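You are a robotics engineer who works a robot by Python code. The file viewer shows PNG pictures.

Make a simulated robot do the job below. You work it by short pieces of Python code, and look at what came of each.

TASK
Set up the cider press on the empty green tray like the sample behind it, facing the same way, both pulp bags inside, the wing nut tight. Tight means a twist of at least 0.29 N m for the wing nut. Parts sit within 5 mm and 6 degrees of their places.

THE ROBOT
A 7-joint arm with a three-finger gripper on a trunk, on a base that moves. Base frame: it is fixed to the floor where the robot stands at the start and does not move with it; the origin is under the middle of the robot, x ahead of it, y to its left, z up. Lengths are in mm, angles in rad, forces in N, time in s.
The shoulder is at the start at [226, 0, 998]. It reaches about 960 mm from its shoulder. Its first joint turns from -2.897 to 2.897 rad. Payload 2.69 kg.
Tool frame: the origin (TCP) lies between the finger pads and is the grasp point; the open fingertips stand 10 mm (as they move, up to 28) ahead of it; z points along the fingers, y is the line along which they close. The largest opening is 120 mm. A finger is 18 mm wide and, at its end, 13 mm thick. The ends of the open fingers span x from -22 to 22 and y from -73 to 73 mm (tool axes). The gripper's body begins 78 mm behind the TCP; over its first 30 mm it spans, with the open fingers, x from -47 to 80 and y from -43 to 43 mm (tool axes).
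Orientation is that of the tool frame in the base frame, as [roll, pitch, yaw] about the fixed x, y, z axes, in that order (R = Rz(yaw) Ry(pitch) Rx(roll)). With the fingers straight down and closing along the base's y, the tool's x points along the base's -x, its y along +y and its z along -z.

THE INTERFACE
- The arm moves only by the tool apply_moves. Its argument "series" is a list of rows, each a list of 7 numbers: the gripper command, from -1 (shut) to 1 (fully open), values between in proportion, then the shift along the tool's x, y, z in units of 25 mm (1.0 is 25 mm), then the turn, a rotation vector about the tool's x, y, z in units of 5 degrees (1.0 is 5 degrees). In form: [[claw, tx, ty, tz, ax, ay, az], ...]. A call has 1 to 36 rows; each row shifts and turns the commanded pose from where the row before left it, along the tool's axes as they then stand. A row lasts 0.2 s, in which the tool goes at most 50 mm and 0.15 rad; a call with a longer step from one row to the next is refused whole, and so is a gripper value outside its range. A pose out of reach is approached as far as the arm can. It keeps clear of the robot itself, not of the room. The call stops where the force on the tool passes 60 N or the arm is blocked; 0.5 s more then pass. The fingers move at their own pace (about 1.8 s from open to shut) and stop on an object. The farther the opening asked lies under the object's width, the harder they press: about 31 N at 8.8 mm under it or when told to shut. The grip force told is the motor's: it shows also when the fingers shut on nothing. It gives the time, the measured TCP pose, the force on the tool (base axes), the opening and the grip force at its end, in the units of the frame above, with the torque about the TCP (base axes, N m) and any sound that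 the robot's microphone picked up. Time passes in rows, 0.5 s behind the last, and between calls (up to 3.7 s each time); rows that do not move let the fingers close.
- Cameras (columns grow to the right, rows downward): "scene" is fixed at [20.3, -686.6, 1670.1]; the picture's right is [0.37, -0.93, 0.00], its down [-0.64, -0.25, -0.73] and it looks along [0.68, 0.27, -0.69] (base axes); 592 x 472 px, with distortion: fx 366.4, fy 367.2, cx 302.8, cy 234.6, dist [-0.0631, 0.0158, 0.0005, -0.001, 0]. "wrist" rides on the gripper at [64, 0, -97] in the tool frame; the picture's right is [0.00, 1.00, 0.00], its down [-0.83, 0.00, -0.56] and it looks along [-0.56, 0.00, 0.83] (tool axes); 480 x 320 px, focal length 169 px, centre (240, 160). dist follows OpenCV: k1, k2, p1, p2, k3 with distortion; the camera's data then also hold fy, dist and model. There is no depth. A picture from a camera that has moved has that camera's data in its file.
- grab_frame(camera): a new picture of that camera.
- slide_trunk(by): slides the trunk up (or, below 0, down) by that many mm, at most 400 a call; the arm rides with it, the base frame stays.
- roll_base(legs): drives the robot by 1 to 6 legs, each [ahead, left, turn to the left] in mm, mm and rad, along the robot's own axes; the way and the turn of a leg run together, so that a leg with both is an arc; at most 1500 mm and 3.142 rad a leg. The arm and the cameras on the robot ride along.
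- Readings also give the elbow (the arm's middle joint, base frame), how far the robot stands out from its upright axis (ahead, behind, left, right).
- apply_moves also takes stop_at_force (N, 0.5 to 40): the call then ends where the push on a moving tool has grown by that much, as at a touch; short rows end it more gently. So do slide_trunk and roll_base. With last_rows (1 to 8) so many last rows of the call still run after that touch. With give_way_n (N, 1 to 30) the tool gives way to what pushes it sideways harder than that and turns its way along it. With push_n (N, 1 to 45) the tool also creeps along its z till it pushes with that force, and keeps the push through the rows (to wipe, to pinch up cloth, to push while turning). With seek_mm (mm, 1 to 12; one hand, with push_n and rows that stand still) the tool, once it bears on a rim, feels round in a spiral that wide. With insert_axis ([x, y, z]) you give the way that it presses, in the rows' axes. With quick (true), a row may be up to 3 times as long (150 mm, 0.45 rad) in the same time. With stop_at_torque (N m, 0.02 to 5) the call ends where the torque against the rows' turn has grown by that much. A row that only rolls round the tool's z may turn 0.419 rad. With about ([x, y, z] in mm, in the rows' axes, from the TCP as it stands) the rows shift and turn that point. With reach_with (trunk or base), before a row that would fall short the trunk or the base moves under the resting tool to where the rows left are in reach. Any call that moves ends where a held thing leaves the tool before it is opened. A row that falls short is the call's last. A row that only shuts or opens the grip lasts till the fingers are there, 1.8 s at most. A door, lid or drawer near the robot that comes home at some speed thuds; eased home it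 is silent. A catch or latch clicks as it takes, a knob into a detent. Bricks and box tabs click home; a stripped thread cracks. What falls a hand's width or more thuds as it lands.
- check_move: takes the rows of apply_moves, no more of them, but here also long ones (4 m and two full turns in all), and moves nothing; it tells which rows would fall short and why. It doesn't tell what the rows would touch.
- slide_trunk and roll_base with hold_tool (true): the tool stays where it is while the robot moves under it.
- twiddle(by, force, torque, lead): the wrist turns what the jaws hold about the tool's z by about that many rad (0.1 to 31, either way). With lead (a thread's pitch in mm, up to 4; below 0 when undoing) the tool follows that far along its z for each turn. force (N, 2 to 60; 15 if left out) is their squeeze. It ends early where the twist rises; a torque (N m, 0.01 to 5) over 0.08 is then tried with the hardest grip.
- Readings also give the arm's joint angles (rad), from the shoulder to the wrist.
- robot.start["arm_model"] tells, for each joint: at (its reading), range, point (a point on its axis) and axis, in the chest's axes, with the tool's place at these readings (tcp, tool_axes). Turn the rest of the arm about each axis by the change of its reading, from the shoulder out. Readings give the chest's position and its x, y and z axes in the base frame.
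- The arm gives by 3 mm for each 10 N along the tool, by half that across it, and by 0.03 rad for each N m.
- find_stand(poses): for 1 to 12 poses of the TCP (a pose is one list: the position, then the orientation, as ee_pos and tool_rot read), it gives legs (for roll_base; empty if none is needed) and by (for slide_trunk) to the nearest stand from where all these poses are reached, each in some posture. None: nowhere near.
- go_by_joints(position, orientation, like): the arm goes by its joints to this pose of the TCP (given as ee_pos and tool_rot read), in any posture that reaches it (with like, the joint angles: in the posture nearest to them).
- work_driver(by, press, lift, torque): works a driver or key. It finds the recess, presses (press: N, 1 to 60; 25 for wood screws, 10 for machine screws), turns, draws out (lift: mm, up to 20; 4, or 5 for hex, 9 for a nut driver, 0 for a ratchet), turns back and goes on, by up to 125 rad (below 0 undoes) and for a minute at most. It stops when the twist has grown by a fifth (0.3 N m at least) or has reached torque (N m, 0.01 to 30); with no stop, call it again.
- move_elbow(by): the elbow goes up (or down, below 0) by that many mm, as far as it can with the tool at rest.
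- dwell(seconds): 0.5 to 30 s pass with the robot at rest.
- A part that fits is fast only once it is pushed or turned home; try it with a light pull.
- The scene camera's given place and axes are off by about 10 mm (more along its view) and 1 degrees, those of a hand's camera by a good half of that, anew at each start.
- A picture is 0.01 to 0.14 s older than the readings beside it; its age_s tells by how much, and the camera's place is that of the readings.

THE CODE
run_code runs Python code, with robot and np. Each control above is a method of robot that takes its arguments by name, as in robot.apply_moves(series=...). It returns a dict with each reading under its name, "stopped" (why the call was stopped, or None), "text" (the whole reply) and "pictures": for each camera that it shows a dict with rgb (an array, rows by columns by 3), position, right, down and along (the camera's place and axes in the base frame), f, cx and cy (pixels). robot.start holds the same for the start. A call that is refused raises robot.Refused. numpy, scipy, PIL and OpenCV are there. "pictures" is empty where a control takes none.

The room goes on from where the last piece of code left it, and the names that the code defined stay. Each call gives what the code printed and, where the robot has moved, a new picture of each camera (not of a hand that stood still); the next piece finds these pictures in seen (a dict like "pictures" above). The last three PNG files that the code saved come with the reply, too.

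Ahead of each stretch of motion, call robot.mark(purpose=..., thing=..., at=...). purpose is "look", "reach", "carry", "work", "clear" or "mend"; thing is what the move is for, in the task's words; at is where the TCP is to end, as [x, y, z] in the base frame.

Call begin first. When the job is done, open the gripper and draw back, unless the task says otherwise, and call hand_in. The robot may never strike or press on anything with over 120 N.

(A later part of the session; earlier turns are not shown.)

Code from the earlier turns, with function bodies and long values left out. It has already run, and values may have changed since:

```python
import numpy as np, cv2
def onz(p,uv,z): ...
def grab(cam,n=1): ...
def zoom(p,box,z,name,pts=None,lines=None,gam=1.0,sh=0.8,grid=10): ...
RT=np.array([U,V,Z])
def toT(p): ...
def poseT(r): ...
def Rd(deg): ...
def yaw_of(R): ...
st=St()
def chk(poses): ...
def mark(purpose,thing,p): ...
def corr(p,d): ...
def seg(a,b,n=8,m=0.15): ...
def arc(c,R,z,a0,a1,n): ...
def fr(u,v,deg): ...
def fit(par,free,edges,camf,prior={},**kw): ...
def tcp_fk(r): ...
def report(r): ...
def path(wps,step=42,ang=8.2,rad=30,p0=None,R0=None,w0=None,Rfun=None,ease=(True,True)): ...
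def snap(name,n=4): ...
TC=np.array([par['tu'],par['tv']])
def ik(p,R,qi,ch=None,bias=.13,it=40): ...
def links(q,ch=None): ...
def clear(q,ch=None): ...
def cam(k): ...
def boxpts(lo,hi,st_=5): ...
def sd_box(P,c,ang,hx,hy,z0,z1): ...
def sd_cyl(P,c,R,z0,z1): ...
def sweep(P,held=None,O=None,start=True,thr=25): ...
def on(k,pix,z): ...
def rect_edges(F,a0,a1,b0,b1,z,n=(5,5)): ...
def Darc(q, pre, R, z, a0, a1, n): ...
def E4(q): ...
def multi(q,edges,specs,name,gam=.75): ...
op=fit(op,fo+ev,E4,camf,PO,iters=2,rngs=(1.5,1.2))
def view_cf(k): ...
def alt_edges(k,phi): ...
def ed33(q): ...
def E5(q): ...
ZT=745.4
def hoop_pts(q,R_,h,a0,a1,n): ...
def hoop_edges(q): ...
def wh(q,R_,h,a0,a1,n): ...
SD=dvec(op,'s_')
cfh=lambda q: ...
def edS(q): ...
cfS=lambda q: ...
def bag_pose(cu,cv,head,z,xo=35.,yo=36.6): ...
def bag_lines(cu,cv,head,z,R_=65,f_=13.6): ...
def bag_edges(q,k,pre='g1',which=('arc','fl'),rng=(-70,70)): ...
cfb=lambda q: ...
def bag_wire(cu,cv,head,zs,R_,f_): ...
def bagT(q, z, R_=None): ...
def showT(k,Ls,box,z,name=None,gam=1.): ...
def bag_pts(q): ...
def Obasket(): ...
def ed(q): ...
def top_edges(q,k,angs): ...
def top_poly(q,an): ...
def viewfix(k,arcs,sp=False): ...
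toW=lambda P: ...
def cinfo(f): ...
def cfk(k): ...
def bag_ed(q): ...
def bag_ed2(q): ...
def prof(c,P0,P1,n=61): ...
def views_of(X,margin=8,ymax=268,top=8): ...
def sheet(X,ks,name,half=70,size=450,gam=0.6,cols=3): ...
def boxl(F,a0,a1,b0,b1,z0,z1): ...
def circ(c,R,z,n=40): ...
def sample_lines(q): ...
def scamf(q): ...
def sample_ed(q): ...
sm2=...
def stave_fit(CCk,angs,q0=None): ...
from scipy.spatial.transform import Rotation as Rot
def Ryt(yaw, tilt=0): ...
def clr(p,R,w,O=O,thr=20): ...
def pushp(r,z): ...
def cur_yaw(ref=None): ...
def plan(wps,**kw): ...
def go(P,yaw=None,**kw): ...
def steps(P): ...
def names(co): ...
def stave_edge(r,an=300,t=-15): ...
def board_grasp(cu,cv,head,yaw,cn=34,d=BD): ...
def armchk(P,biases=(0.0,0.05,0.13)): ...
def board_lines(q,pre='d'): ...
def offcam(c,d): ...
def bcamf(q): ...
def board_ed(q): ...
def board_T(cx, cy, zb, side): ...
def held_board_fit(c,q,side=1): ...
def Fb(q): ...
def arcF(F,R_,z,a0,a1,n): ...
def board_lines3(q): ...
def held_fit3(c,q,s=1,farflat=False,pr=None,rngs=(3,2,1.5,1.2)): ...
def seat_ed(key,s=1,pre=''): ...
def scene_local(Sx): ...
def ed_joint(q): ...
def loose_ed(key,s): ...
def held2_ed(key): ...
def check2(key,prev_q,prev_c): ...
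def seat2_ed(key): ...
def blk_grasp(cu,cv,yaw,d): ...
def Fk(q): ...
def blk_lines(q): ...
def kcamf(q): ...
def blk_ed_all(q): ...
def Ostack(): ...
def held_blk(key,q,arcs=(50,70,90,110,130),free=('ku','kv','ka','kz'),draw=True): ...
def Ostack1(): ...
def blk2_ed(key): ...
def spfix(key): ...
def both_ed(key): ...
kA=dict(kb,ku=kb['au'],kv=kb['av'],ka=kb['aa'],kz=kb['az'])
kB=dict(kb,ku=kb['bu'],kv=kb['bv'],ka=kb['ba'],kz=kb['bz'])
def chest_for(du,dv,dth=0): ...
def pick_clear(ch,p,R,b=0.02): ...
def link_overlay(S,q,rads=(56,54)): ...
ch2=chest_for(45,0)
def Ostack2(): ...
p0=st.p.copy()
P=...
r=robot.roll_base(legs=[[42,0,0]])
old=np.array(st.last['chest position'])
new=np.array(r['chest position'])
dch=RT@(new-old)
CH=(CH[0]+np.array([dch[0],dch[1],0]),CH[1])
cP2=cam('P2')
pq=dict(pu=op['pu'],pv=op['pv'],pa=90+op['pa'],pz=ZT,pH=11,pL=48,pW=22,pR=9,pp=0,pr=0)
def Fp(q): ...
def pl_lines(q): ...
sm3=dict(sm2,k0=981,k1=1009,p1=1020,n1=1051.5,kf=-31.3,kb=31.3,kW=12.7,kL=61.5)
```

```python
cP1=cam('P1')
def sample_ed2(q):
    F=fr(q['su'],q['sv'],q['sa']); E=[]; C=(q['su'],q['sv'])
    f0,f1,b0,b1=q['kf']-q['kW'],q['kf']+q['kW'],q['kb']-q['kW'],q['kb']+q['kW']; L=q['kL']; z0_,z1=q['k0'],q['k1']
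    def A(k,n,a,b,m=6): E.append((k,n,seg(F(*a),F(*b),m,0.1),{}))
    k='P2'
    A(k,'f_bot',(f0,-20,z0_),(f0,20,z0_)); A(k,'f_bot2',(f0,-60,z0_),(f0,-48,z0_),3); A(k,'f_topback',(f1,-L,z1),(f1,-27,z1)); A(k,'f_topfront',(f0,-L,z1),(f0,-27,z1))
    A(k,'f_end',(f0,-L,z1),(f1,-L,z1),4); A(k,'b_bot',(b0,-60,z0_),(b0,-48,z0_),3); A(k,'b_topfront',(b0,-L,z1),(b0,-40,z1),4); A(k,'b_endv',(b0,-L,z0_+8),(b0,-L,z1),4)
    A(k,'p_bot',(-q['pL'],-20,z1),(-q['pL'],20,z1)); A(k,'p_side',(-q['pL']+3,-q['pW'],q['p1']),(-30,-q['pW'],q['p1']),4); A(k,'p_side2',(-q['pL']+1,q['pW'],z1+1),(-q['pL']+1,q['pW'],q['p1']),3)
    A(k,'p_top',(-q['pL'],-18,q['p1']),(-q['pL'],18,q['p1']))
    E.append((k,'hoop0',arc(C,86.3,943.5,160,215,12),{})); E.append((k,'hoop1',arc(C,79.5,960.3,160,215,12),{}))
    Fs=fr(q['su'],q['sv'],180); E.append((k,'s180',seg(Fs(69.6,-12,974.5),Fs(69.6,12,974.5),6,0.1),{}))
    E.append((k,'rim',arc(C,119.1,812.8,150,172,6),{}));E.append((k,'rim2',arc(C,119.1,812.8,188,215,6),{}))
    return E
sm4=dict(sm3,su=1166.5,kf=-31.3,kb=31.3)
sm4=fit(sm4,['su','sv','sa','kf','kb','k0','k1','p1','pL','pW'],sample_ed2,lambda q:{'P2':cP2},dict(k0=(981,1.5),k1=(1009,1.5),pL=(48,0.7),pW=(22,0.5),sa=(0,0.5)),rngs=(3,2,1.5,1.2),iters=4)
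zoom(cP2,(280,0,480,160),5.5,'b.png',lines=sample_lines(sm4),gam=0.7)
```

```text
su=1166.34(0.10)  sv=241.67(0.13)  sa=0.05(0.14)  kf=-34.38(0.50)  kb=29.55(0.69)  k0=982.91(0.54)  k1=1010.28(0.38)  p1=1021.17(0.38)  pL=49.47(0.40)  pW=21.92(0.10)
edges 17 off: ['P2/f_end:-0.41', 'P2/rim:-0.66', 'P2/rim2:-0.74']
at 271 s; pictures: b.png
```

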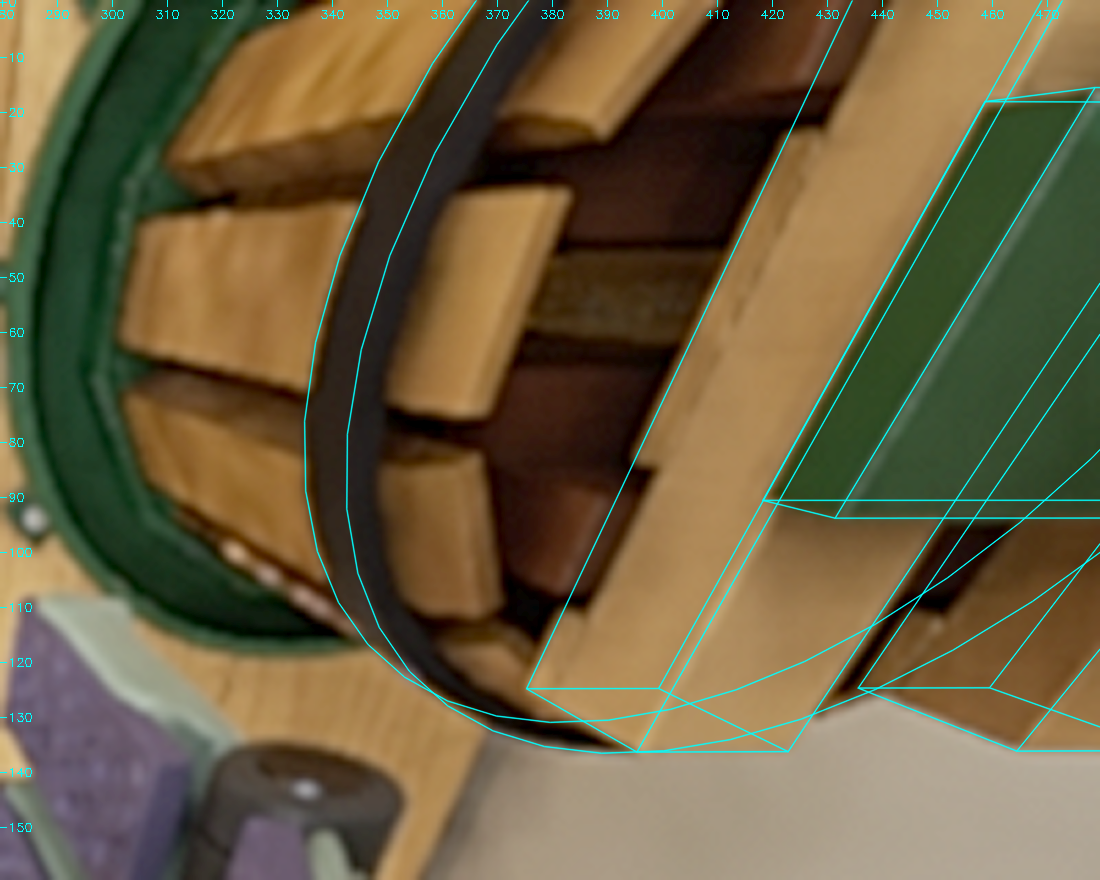

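```python
def pl_ed(keys):
    def ed(q):
        F=Fp(q); L=q['pL']; W=q['pW']; H=q['pH']; E=[]
        for key in keys:
            def A(n,a,b,m=6): E.append((key,n,seg(F(*a),F(*b),m,0.1),{'ch':[1,0,0]}))
            A('l',(-L,W,H),(L,W,H),10); A('r',(-L,-W,H),(L,-W,H),10); A('m',(-L,-W,H),(-L,W,H),5); A('p',(L,-W,0),(L,W,0),5)
        return E
    return ed
pq=fit(pq,['pu','pv','pa'],pl_ed(['P2']),lambda q:{'P2':cP2},{},rngs=(2,1.5,1.2))
print('spout',onz(cP2,(260,50.5),795))
yp=pq['pa']
P=plan([((pq['pu'],pq['pv'],930),yp,66),((pq['pu'],pq['pv'],845),yp,64)],step=48)
steps(P); armchk(P,(0.02,0.06))
go(P,yaw=yp)
snap('P3',8); cP3=cam('P3')
qn=np.array(st.last['joint angles']); print(clear(qn))
for z in (810,774.5):
    qq,e_=ik(np.array([pq['pu'],pq['pv'],z]),Rd(yp),qn,bias=0.05); print(z,clear(qq))
pq3=fit(dict(pq),['pu','pv','pa','pL','pW'],pl_ed(['P3']),lambda q:{'P3':cP3},{},rngs=(2.5,1.5,1.2))
zoom(cP3,(170,30,310,170),6,'a.png',lines=pl_lines(pq3),gam=0.7)
```

```text
pu=973.70(0.31)  pv=191.78(0.27)  pa=89.51(0.62)
edges 4 off: ['P2/r:none', 'P2/p:-0.62']
spout [1014.038  241.956  795.   ]
rows 6 max step 41.0 max turn 0.0
bias 0.02 {'spindle': 63, 'basket': 45, 'sample': 63, 'rack': 142, 'blocks': 28} q [ 0.22  1.62 -1.5   1.75 -1.51  1.64 -0.05] elbow [ 919. -165. 1055.] err 0.0
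bias 0.06 {'spindle': 67, 'basket': 61, 'sample': 63, 'rack': 143, 'blocks': 44} q [ 0.23  1.71 -1.57  1.75 -1.44  1.55 -0.05] elbow [ 916. -165. 1085.] err 0.0
t 273.2 stop None | p [972.9 193.8 850.5] yaw 89.46 tilt [ 0.11 -0.28] | err [-0.8  2.   5.5] [-0.28 -0.11 -0.05] | F [ 0.7 -0.3 -0.1] M [ 0.02  0.01 -0.01] | w 64.2 0.1
   q [0.218, 1.794, -1.639, 1.745, -1.363, 1.471, -0.065] elbow [ 910. -160. 1116.] trunk [-615.0, -2.0]
(array([ 912., -161., 1113.]), {'spindle': 72, 'basket': 75, 'sample': 65, 'rack': 144, 'blocks': 56})
810 (array([ 918., -165., 1063.]), {'spindle': 61, 'basket': 35, 'sample': 50, 'rack': 116, 'blocks': 27})
774.5 (array([ 919., -164., 1048.]), {'spindle': 60, 'basket': 13, 'sample': 47, 'rack': 91, 'blocks': 16})
pu=974.76(0.23)  pv=192.58(0.11)  pa=89.61(0.29)  pL=47.75(0.11)  pW=21.72(0.23)
edges 4 off: []
at 273 s; pictures: scene, wrist, a.png
```

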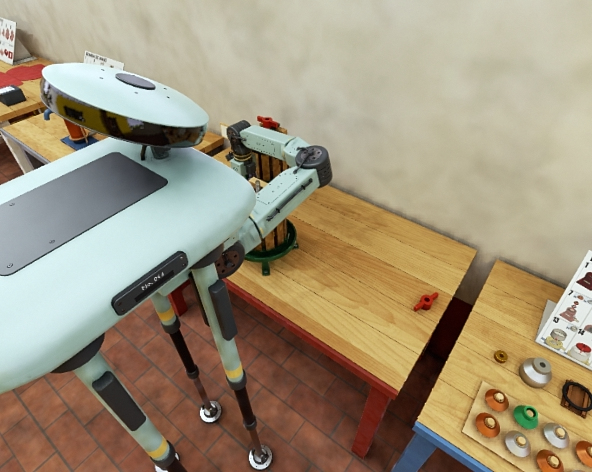

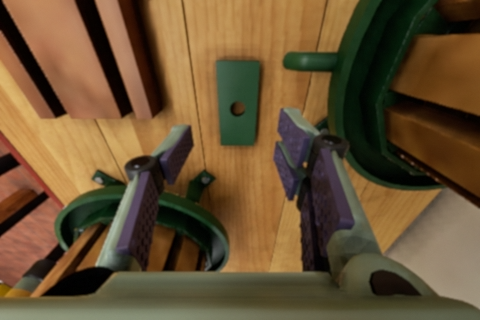

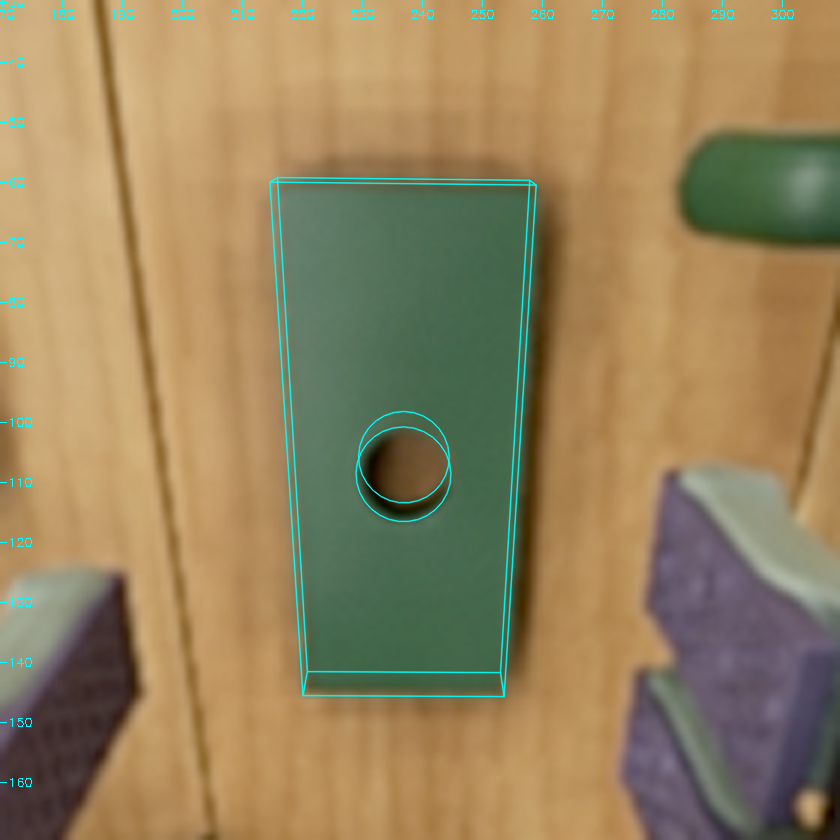

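```python
Rb=Rd(pq3['pa'])
tg=np.array([pq3['pu'],pq3['pv']-1.2])
go([(np.array([tg[0],tg[1],z]),Rb,w) for z,w in [(806,60),(782,58),(773,57)]],yaw=pq3['pa'])
qn=np.array(st.last['joint angles']); print(clear(qn))
snap('P4',8); cP4=cam('P4')
zoom(cP4,(150,30,330,230),5,'a.png',lines=pl_lines(pq3),gam=0.7)
Sx=corr(toT(grab('scene',4)),SD)
zoom(Sx,(200,110,350,280),6,'b.png',gam=0.8)
```

```text
t 274.6 stop None | p [974.9 192.3 777.5] yaw 89.52 tilt [ 0.41 -0.  ] | err [0.2 1.  4.5] [-0.   -0.41 -0.09] | F [ 0.2 -0.9  0.3] M [0.01 0.   0.03] | w 56.7 0.0
   q [0.209, 1.705, -1.749, 1.756, -1.477, 1.372, -0.047] elbow [ 918. -159. 1083.] trunk [-615.0, -2.0]
(array([ 918., -159., 1077.]), {'spindle': 59, 'basket': 25, 'sample': 48, 'rack': 91, 'blocks': 27})
at 275 s; pictures: scene, wrist, a.png, b.png
```

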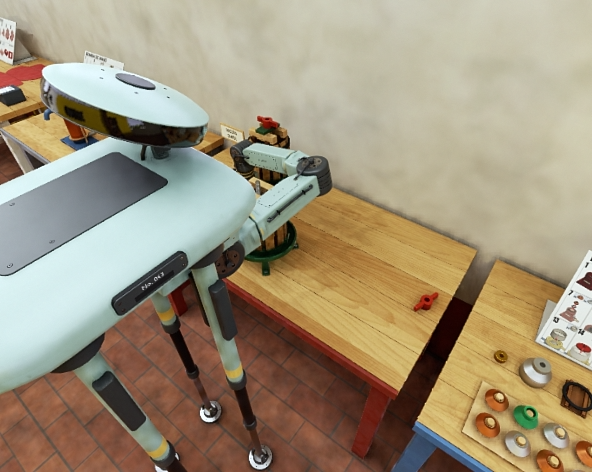

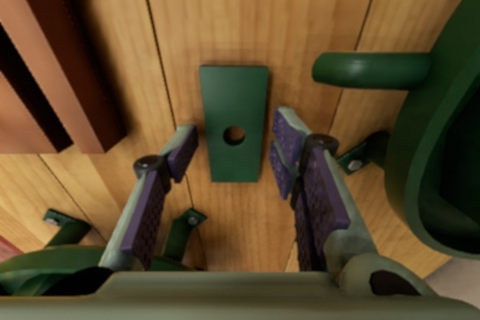

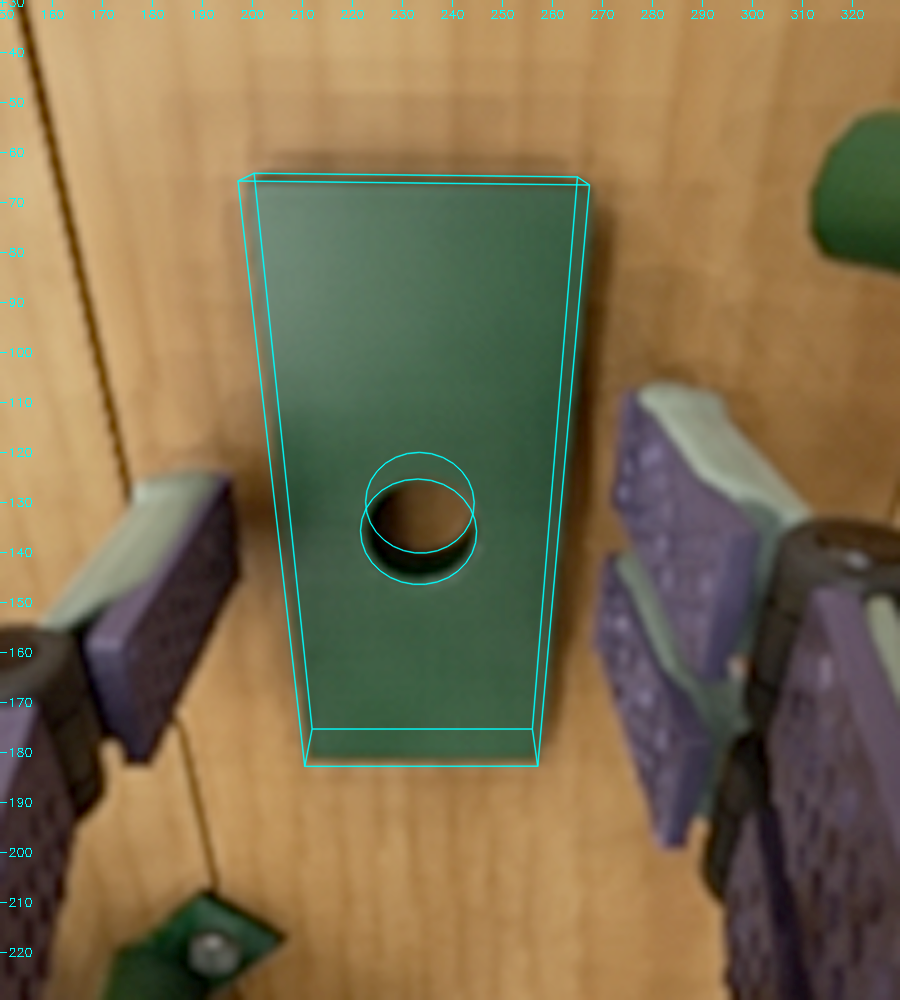

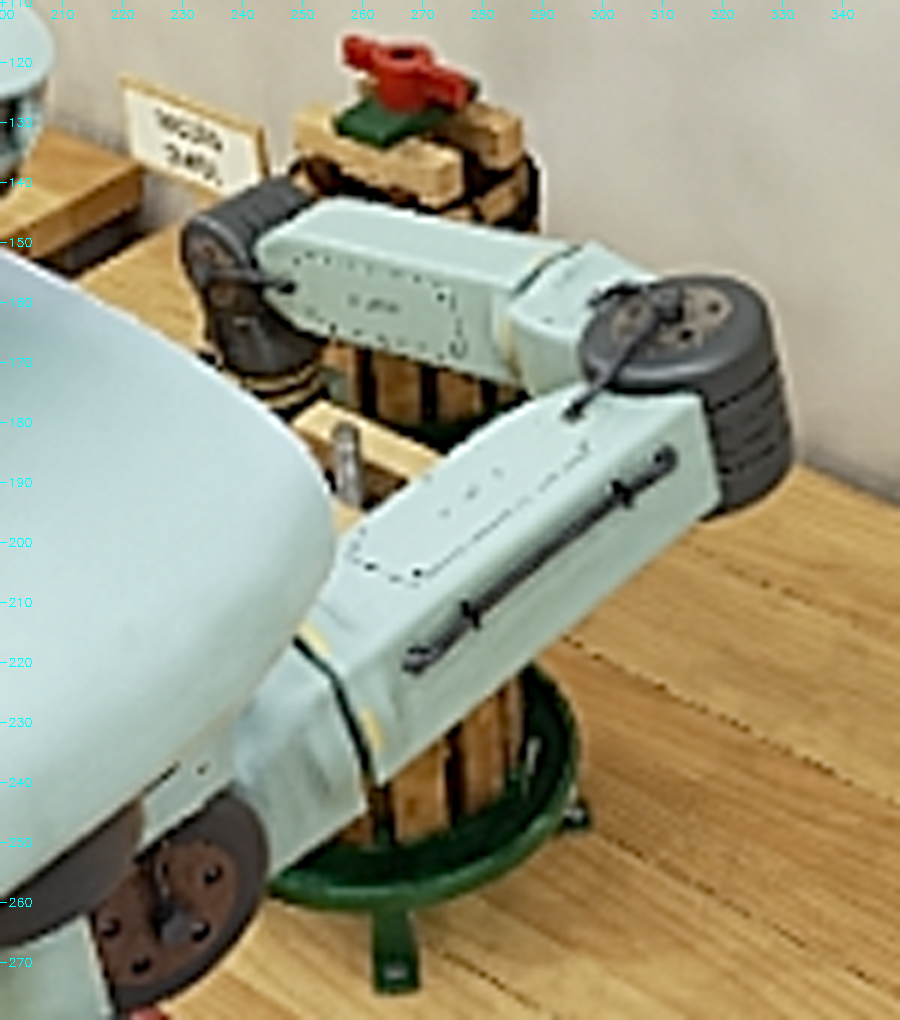

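```python
pa=st.p+np.array([0,0.3,-3.2])
go([(pa,Rb,53),(pa,Rb,0)])
print(clear(np.array(st.last['joint angles'])))
snap('P5',8); cP5=cam('P5')
def hole_ed(key,inner=True):
    def ed(q):
        F=Fp(q); E=pl_ed([key])(q)
        E=[e for e in E if e[1] in('m','p')]
        L=q['pL']; W=q['pW']; H=q['pH']
        for sg in (1,-1):
            E.append((key,'sideA%d'%sg,seg(F(26,sg*W,H),F(L,sg*W,H),5,0.1),{'ch':[1,0,0]})); E.append((key,'sideB%d'%sg,seg(F(-L,sg*W,H),F(-26,sg*W,H),5,0.1),{'ch':[1,0,0]}))
        E.append((key,'holeN',arcF(F,q['pR'],H,-60,60,8),{})); E.append((key,'holeF',arcF(F,q['pR'],H,110,250,8),{}))
        return E
    return ed
pq5=fit(dict(pq3),['pu','pv','pa','pH','pR'],hole_ed('P5'),lambda q:{'P5':cP5},{},rngs=(2.5,1.5,1.2))
print('in tool',cP5['tR'].T@(np.array([pq5['pu'],pq5['pv'],ZT])-cP5['tp']))
zoom(cP5,(150,30,330,230),5,'a.png',lines=pl_lines(pq5),gam=0.7)
```

```text
t 275.6 stop None | p [974.6 191.8 774.7] yaw 89.39 tilt [ 0.3  -0.11] | err [-0.1  0.2  4.9] [-0.11 -0.3  -0.22] | F [-0.1 -0.4  2.1] M [-0.07  0.03  0.  ] | w 44.0 30.5
   q [0.206, 1.702, -1.754, 1.752, -1.478, 1.37, -0.047] elbow [ 920. -158. 1082.] trunk [-615.0, -2.0]
(array([ 918., -158., 1076.]), {'spindle': 59, 'basket': 24, 'sample': 47, 'rack': 89, 'blocks': 26})
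pu=975.05(0.07)  pv=192.28(0.07)  pa=89.60(0.10)  pH=10.59(0.17)  pR=8.79(0.08)
edges 8 off: ['P5/sideA-1:-1.02', 'P5/sideB-1:-0.33']
in tool [ 0.501  0.245 29.307]
at 276 s; pictures: scene, wrist, a.png
```

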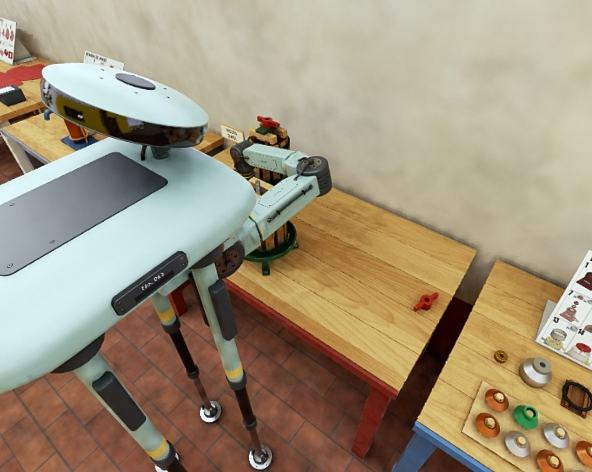

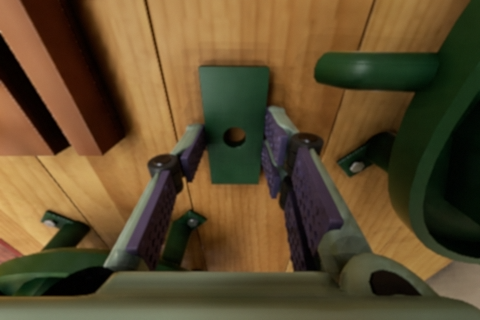

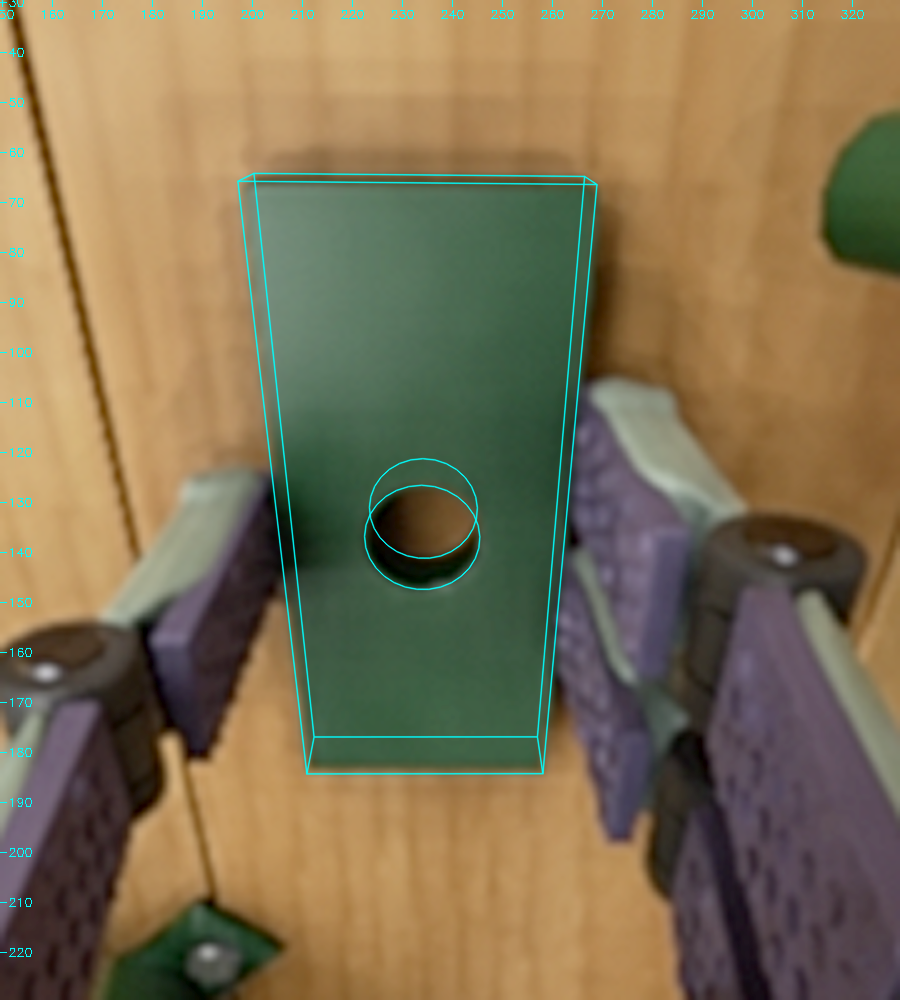

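```python
HP=boxpts((-48,-22,18.5),(48,22,29.3),6)
def Ofin():
    O=Ostack2(); O['sample']=lambda P:sd_cyl(P,np.array([1166,241.7]),88,800,1055); return O
hov=np.array([TC[0]-0.5,TC[1]+0.3,1076])
p0=st.p.copy()
P=plan([((p0[0]-2,p0[1],960),89.6,0),((955,170,1080),70,0),((870,35,1100),4,0),((hov[0],hov[1],1096),0,0),(hov,0,0)],rad=35)
steps(P); sweep(P,HP,Ofin(),thr=60); armchk(P,(0.06,))
for p,R,w in P: print(p.round(0),round(yaw_of(R)),round(w))
chk(P)
```

```text
rows 18 max step 40.9 max turn 8.0
clearance {'spindle': (5.7, 18), 'sample': (53.1, 1), 'tray': (58.7, 3), 'blk1': (36.7, 18), 'blk2': (36.7, 18)}
bias 0.06 {'spindle': 60, 'basket': 27, 'sample': 46, 'rack': 102, 'blocks': 24} q [ 0.9   2.05 -0.96  2.13 -0.83  1.76  1.45] elbow [ 775. -341. 1220.] err 0.0
[975. 192. 790.] 90 0
[974. 192. 831.] 90 0
[974. 192. 872.] 90 0
[973. 192. 913.] 90 0
[972. 191. 954.] 89 0
[968. 186. 994.] 84 0
[ 962.  178. 1034.] 78 0
[ 954.  168. 1067.] 70 0
[ 945.  154. 1080.] 62 0
[ 935.  138. 1085.] 54 0
[ 924.  121. 1087.] 46 0
[ 914.  105. 1090.] 38 0
[ 904.   89. 1092.] 30 0
[ 894.   72. 1094.] 22 0
[ 883.   56. 1097.] 14 0
[ 870.   36. 1099.] 6 0
[ 847.    6. 1094.] 1 0
[ 843.    2. 1076.] 0 0
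every row is in reach
at 276 s; pictures: scene, wrist
```

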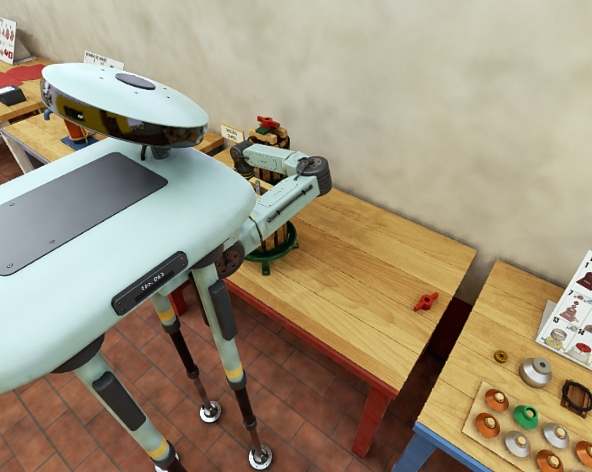

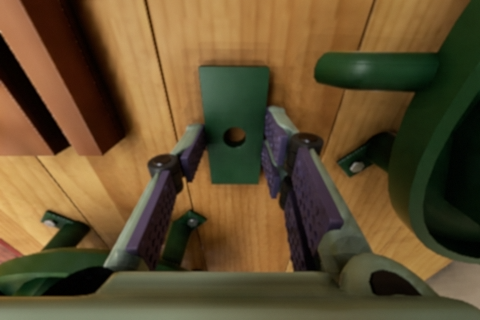

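```python
mark('carry','plate',np.array([hov[0],hov[1],1039]))
go(P,yaw=0)
snap('P6',8); cP6=cam('P6')
def held_plate(c,base=None):
    X=c['tp']+c['tR']@np.array([0.5,0.25,29.3])
    return dict(pq5,pu=X[0],pv=X[1],pz=X[2],pa=yaw_of(c['tR'])+0.2)
ph=held_plate(cP6)
spL=[circ(TC,6,1040.2),circ(TC,8,1032)]
zoom(cP6,(140,20,340,220),5,'a.png',lines=pl_lines(ph)+spL+blk_lines(dict(kA,kz=981.5,kv=TC[1]-0.7))[1:2]+blk_lines(dict(kB,kz=981.5,kv=TC[1]))[1:2],gam=0.7)
zoom(cP6,(212,115,256,159),20,'b.png',lines=pl_lines(ph)[-2:]+spL,gam=0.6)
```

```text
t 279.7 stop None | p [ 842.4    1.5 1080.2] yaw 0.06 tilt [ 0.3  -0.21] | err [-0.8 -0.4  4.2] [-0.21 -0.3   0.06] | F [-0.1  0.2 -3.3] M [ 0.01 -0.02  0.02] | w 44.0 30.5
   q [0.869, 2.018, -0.941, 2.129, -0.85, 1.798, 1.478] elbow [ 784. -337. 1210.] trunk [-615.0, -2.0]
at 280 s; pictures: scene, wrist, a.png, b.png
```

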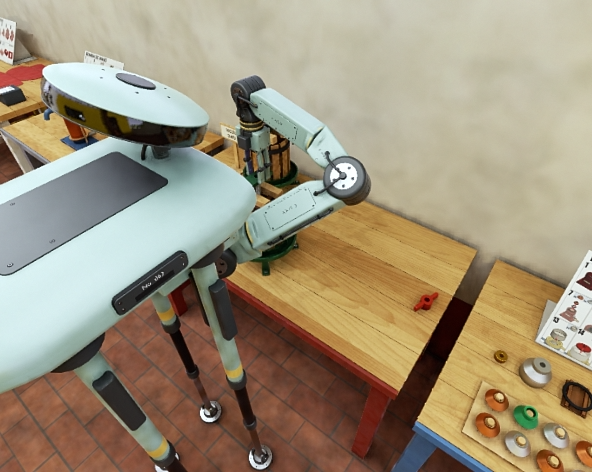

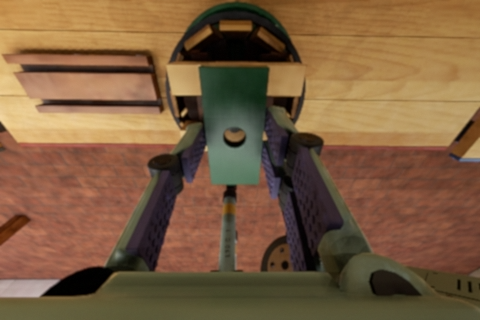

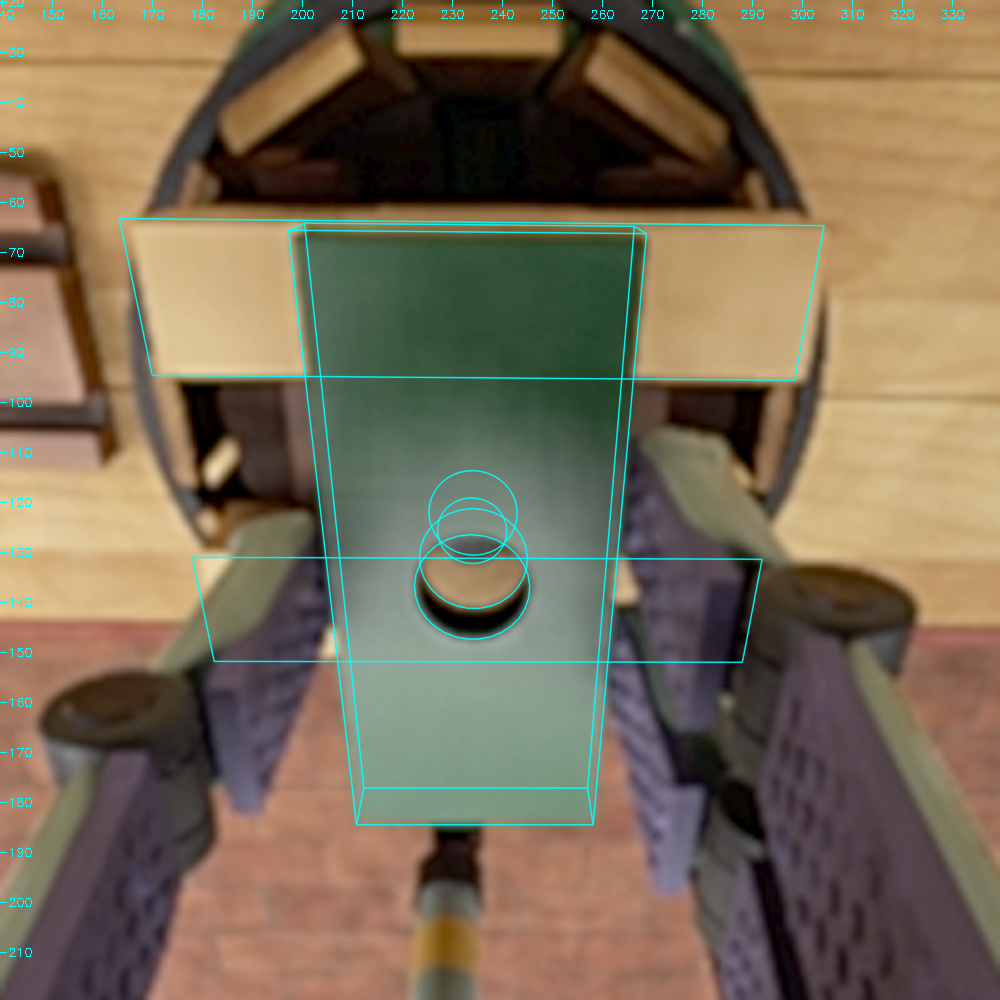

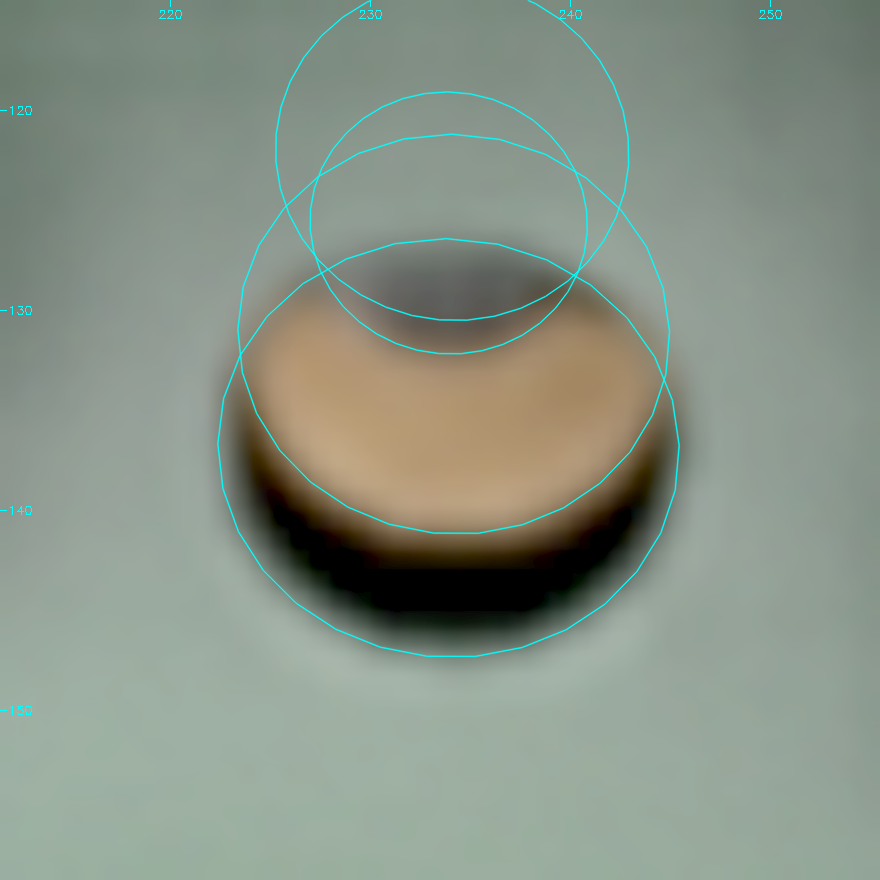

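```python
print(ph['pu']-TC[0],ph['pv']-TC[1])
p0=st.p.copy(); px=p0+np.array([TC[0]-ph['pu']-0.3,TC[1]-ph['pv'],0]); Rb=Rd(-0.25)
go([(np.array([px[0],px[1],z]),Rb,0) for z in (1070,1064,1060)],yaw=0,stop_at_force=4)
snap('P7',8); cP7=cam('P7'); ph=held_plate(cP7)
def sp_in_hole(key,c,ph,arcs=((100,180),(180,260))):
    def ed(q): return [(key,'top%d'%a0,arc((q['su'],q['sv']),6.03,1040.2,a0,a1,6),{}) for a0,a1 in arcs]
    q=fit(dict(su=TC[0],sv=TC[1]),['su','sv'],ed,lambda q:{key:c},{},rngs=(2,1.5,1.0))
    print('hole - spindle',round(ph['pu']-q['su'],2),round(ph['pv']-q['sv'],2),'plate bottom',round(ph['pz'],1))
    zoom(c,(212,115,256,159),20,'b.png',lines=pl_lines(ph)[-2:]+[circ((q['su'],q['sv']),6,1040.2)],gam=0.6)
    return q
sq_=sp_in_hole('P7',cP7,ph,arcs=((75,180),(180,285)))
```

```text
-0.6125395675964 -0.4172452972518774
t 281.0 stop stopped in row 3: the force on the tool changed by as much as was asked; the commanded pose now lies on the row's line, as far along as the tool got | p [ 842.6    2.6 1070.4] yaw 359.63 tilt [ 0.28 -0.24] | err [-0.9  0.4 10.4] [-0.24 -0.28 -0.12] | F [ 1.1  0.7 -4.2] M [ 0.02 -0.01  0.01] | w 44.0 30.7
   q [0.871, 2.014, -0.958, 2.149, -0.86, 1.777, 1.491] elbow [ 784. -340. 1209.] trunk [-616.0, -3.0]
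   >> stopped in row 3: the force on the tool changed by as much as was asked; the commanded pose now lies on the row's line, as far along as the tool got
su=844.37(0.12)  sv=1.10(0.12)
edges 2 off: []
hole - spindle -1.11 1.16 plate bottom 1041.1
at 281 s; pictures: scene, wrist, b.png
```

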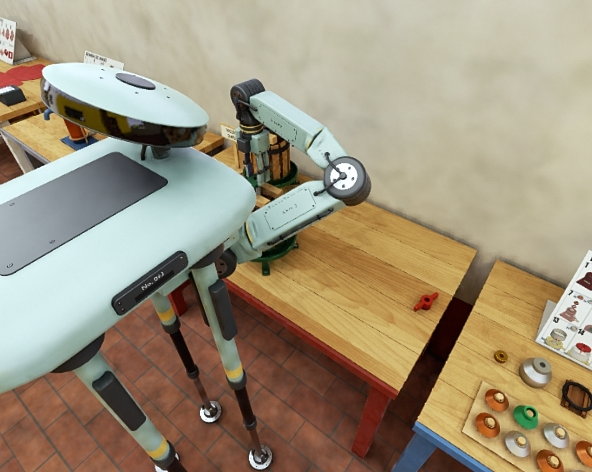

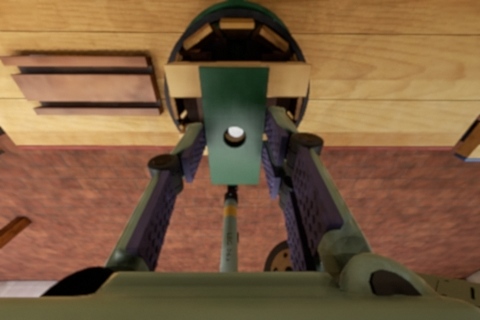

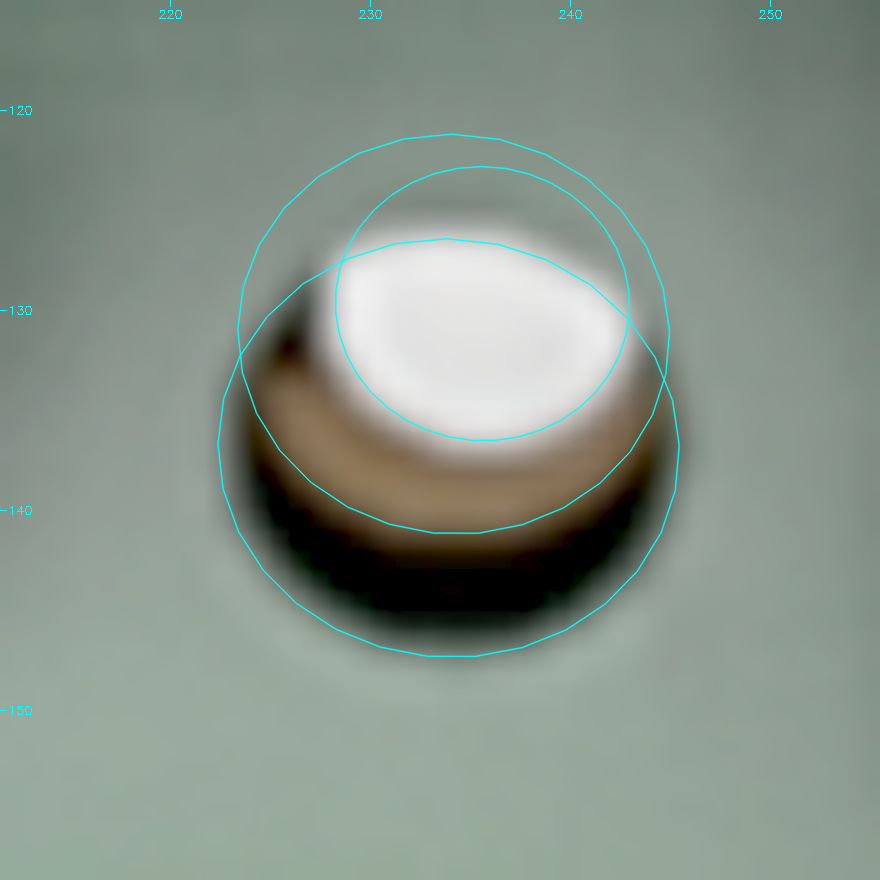

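```python
p0=st.p.copy()
go([(p0+np.array([1.0,-1.1,-0.5]),st.R,0)],yaw=0,stop_at_force=4)
snap('P8',8); cP8=cam('P8'); ph=held_plate(cP8)
sq_=sp_in_hole('P8',cP8,ph,arcs=((75,180),(180,285)))
```

```text
t 281.5 stop None | p [ 843.     2.3 1072. ] yaw 359.60 tilt [ 0.3  -0.16] | err [-0.6  0.8  2.1] [-0.16 -0.3  -0.15] | F [ 0.6  0.3 -3.2] M [-0.02 -0.01  0.02] | w 44.0 30.9
   q [0.873, 2.014, -0.956, 2.145, -0.86, 1.778, 1.487] elbow [ 788. -338. 1208.] trunk [-616.0, -3.0]
su=843.74(0.13)  sv=1.59(0.12)
edges 2 off: []
hole - spindle -0.04 0.39 plate bottom 1042.7
at 282 s; pictures: scene, wrist, b.png
```

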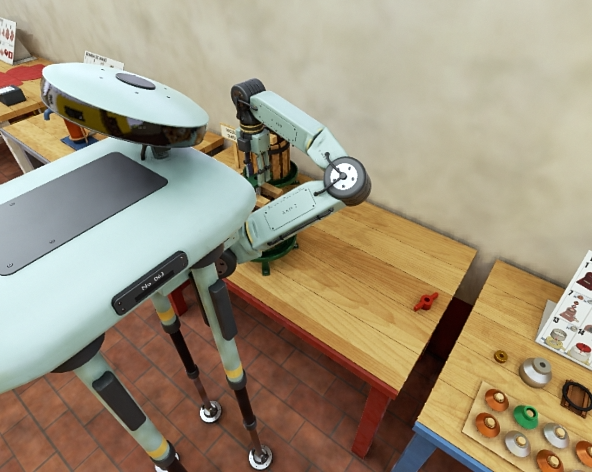

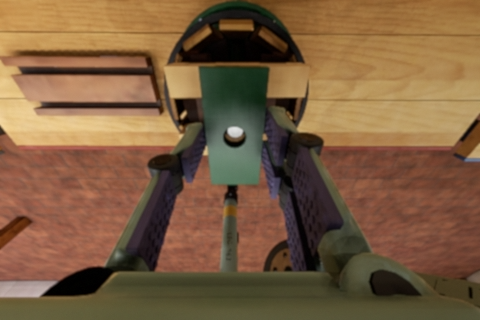

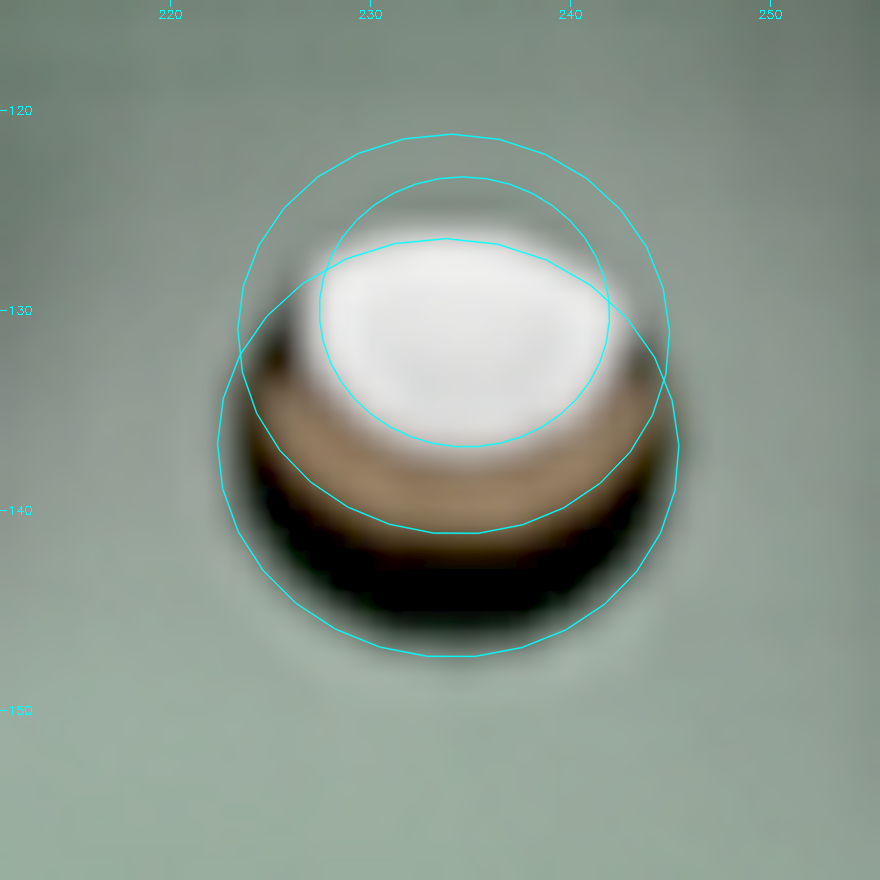

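```python
p0=st.p.copy(); px=p0+np.array([0,-0.5,0]); Rb=Rd(-0.05)
go([(np.array([px[0],px[1],z]),Rb,0) for z in (1067,1062,1054,1046,1040,1037,1034.5)],yaw=0,stop_at_force=5)
snap('P9',8); cP9=cam('P9'); ph=held_plate(cP9)
print(ph['pu']-TC[0],ph['pv']-TC[1],ph['pz'])
zoom(cP9,(140,20,340,220),5,'a.png',lines=pl_lines(ph)+spL+blk_lines(dict(kA,kz=981.5,kv=TC[1]-0.7))[1:2]+blk_lines(dict(kB,kz=981.5,kv=TC[1]))[1:2],gam=0.7)
```

```text
t 283.8 stop stopped in row 7: the force on the tool changed by as much as was asked; the commanded pose now lies on the row's line, as far along as the tool got | p [ 842.9    1.3 1040.9] yaw 359.62 tilt [ 0.36 -0.21] | err [-0.7  0.3  6.4] [-0.21 -0.36 -0.33] | F [-0.1  0.2 -3.7] M [-0.   -0.02  0.01] | w 44.0 30.9
   q [0.883, 1.983, -1.007, 2.213, -0.908, 1.726, 1.497] elbow [ 784. -347. 1201.] trunk [-616.0, -3.0]
   >> stopped in row 7: the force on the tool changed by as much as was asked; the commanded pose now lies on the row's line, as far along as the tool got
-0.09496219666448269 -0.6087830777743095 1011.6214887253253
at 284 s; pictures: scene, wrist, a.png
```

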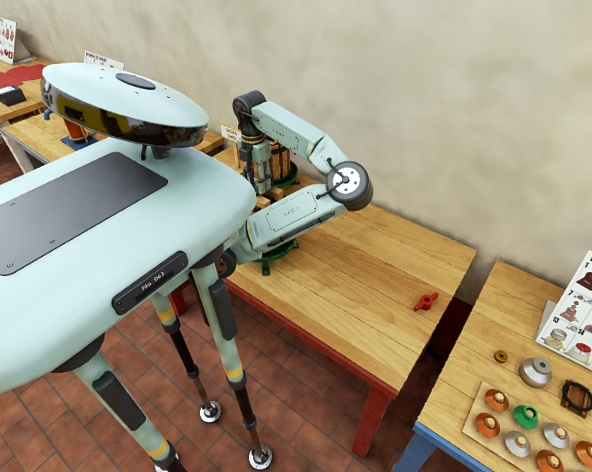

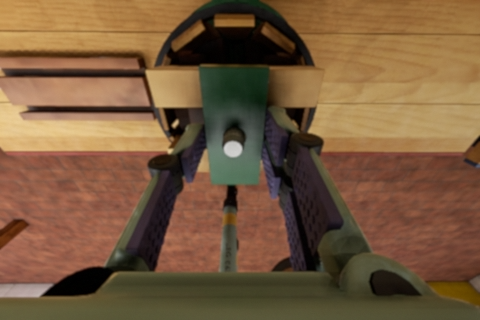

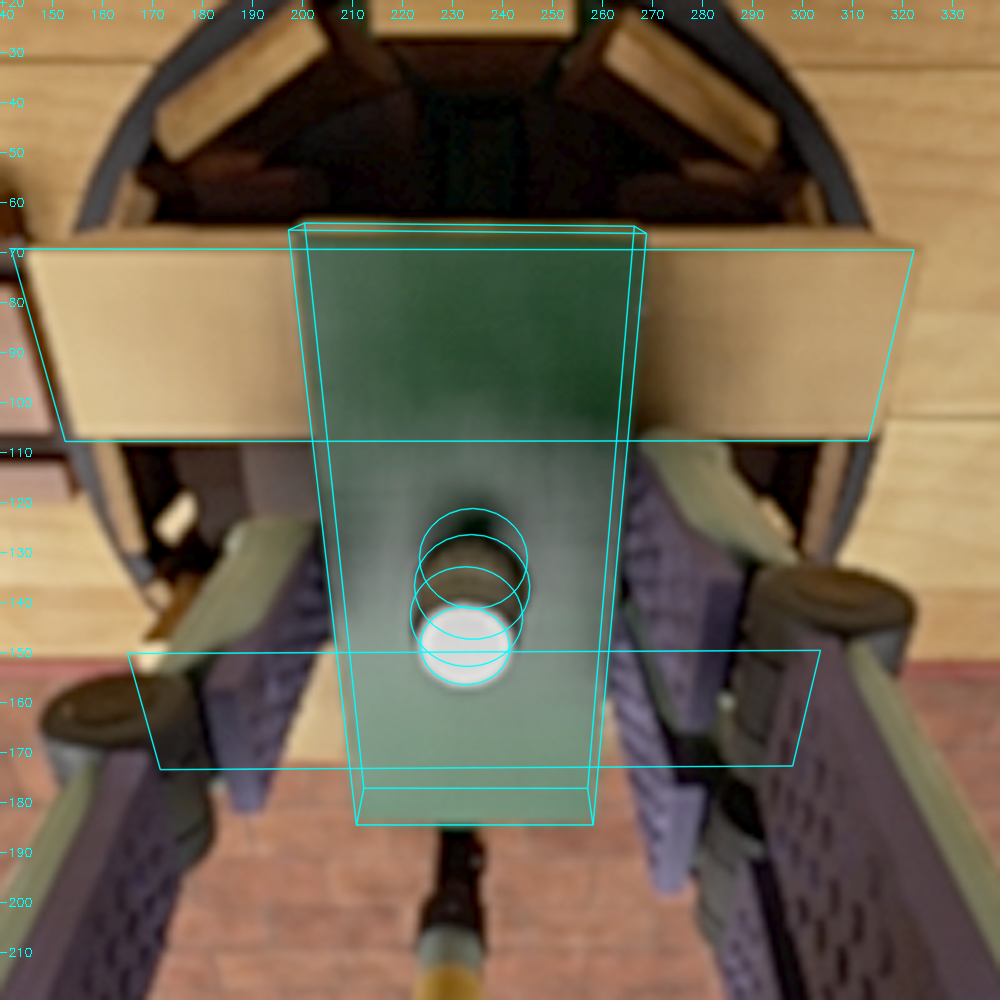

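```python
pa=st.p+np.array([0,0,-2.6])
go([(pa,st.R,0)],yaw=0)
mark('clear','plate',pa+np.array([0,0,50]))
go([(pa,st.R,56)])
snap('P10',8)
nv=views_of((958,-561,765),top=9,ymax=262)
print(nv)
sheet((958,-561,765),['K1','K2','B2','B3','B8','H1','D2','K4','K13'],'a.png',half=65,gam=0.8)
zoom(cam('P10'),(140,20,340,220),5,'b.png',gam=0.7)
```

```text
t 284.3 stop None | p [ 843.4    1.4 1040.3] yaw 359.59 tilt [ 0.33 -0.23] | err [0.5 0.1 1.9] [-0.23 -0.33 -0.36] | F [ 2.1 -1.  -1.1] M [-0.04  0.03  0.01] | w 44.0 30.4
   q [0.881, 1.984, -1.011, 2.213, -0.909, 1.724, 1.499] elbow [ 789. -350. 1200.] trunk [-616.0, -3.0]
t 285.1 stop None | p [ 843.     1.4 1039.8] yaw 359.69 tilt [ 0.15 -0.09] | err [0.1 0.1 1.5] [-0.09 -0.15 -0.26] | F [0.  0.3 0.3] M [ 0.01 -0.01  0.  ] | w 55.5 0.0
   q [0.88, 1.981, -1.012, 2.211, -0.908, 1.723, 1.497] elbow [ 788. -345. 1199.] trunk [-616.0, -3.0]
   >> mean force: [0.4, -0.21, -0.45]
[(124, 'K2', array([424., 130.]), array([1000., -423.,  879.])), (124, 'K3', array([424., 130.]), array([1000., -422.,  880.])), (168, 'K1', array([374., 107.]), array([ 998., -424.,  934.])), (197, 'H2', array([ 70., 248.]), array([ 817., -321.,  873.])), (218, 'H1', array([ 86., 228.]), array([ 819., -321.,  899.])), (240, 'B2', array([362., 165.]), array([ 768., -443.,  959.])), (273, 'B3', array([347., 152.]), array([ 769., -442.,  999.])), (278, 'B1', array([347., 145.]), array([ 766., -449., 1009.])), (279, 'B8', array([145., 201.]), array([1054., -316.,  960.]))]
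at 285 s; pictures: scene, wrist, a.png, b.png
```

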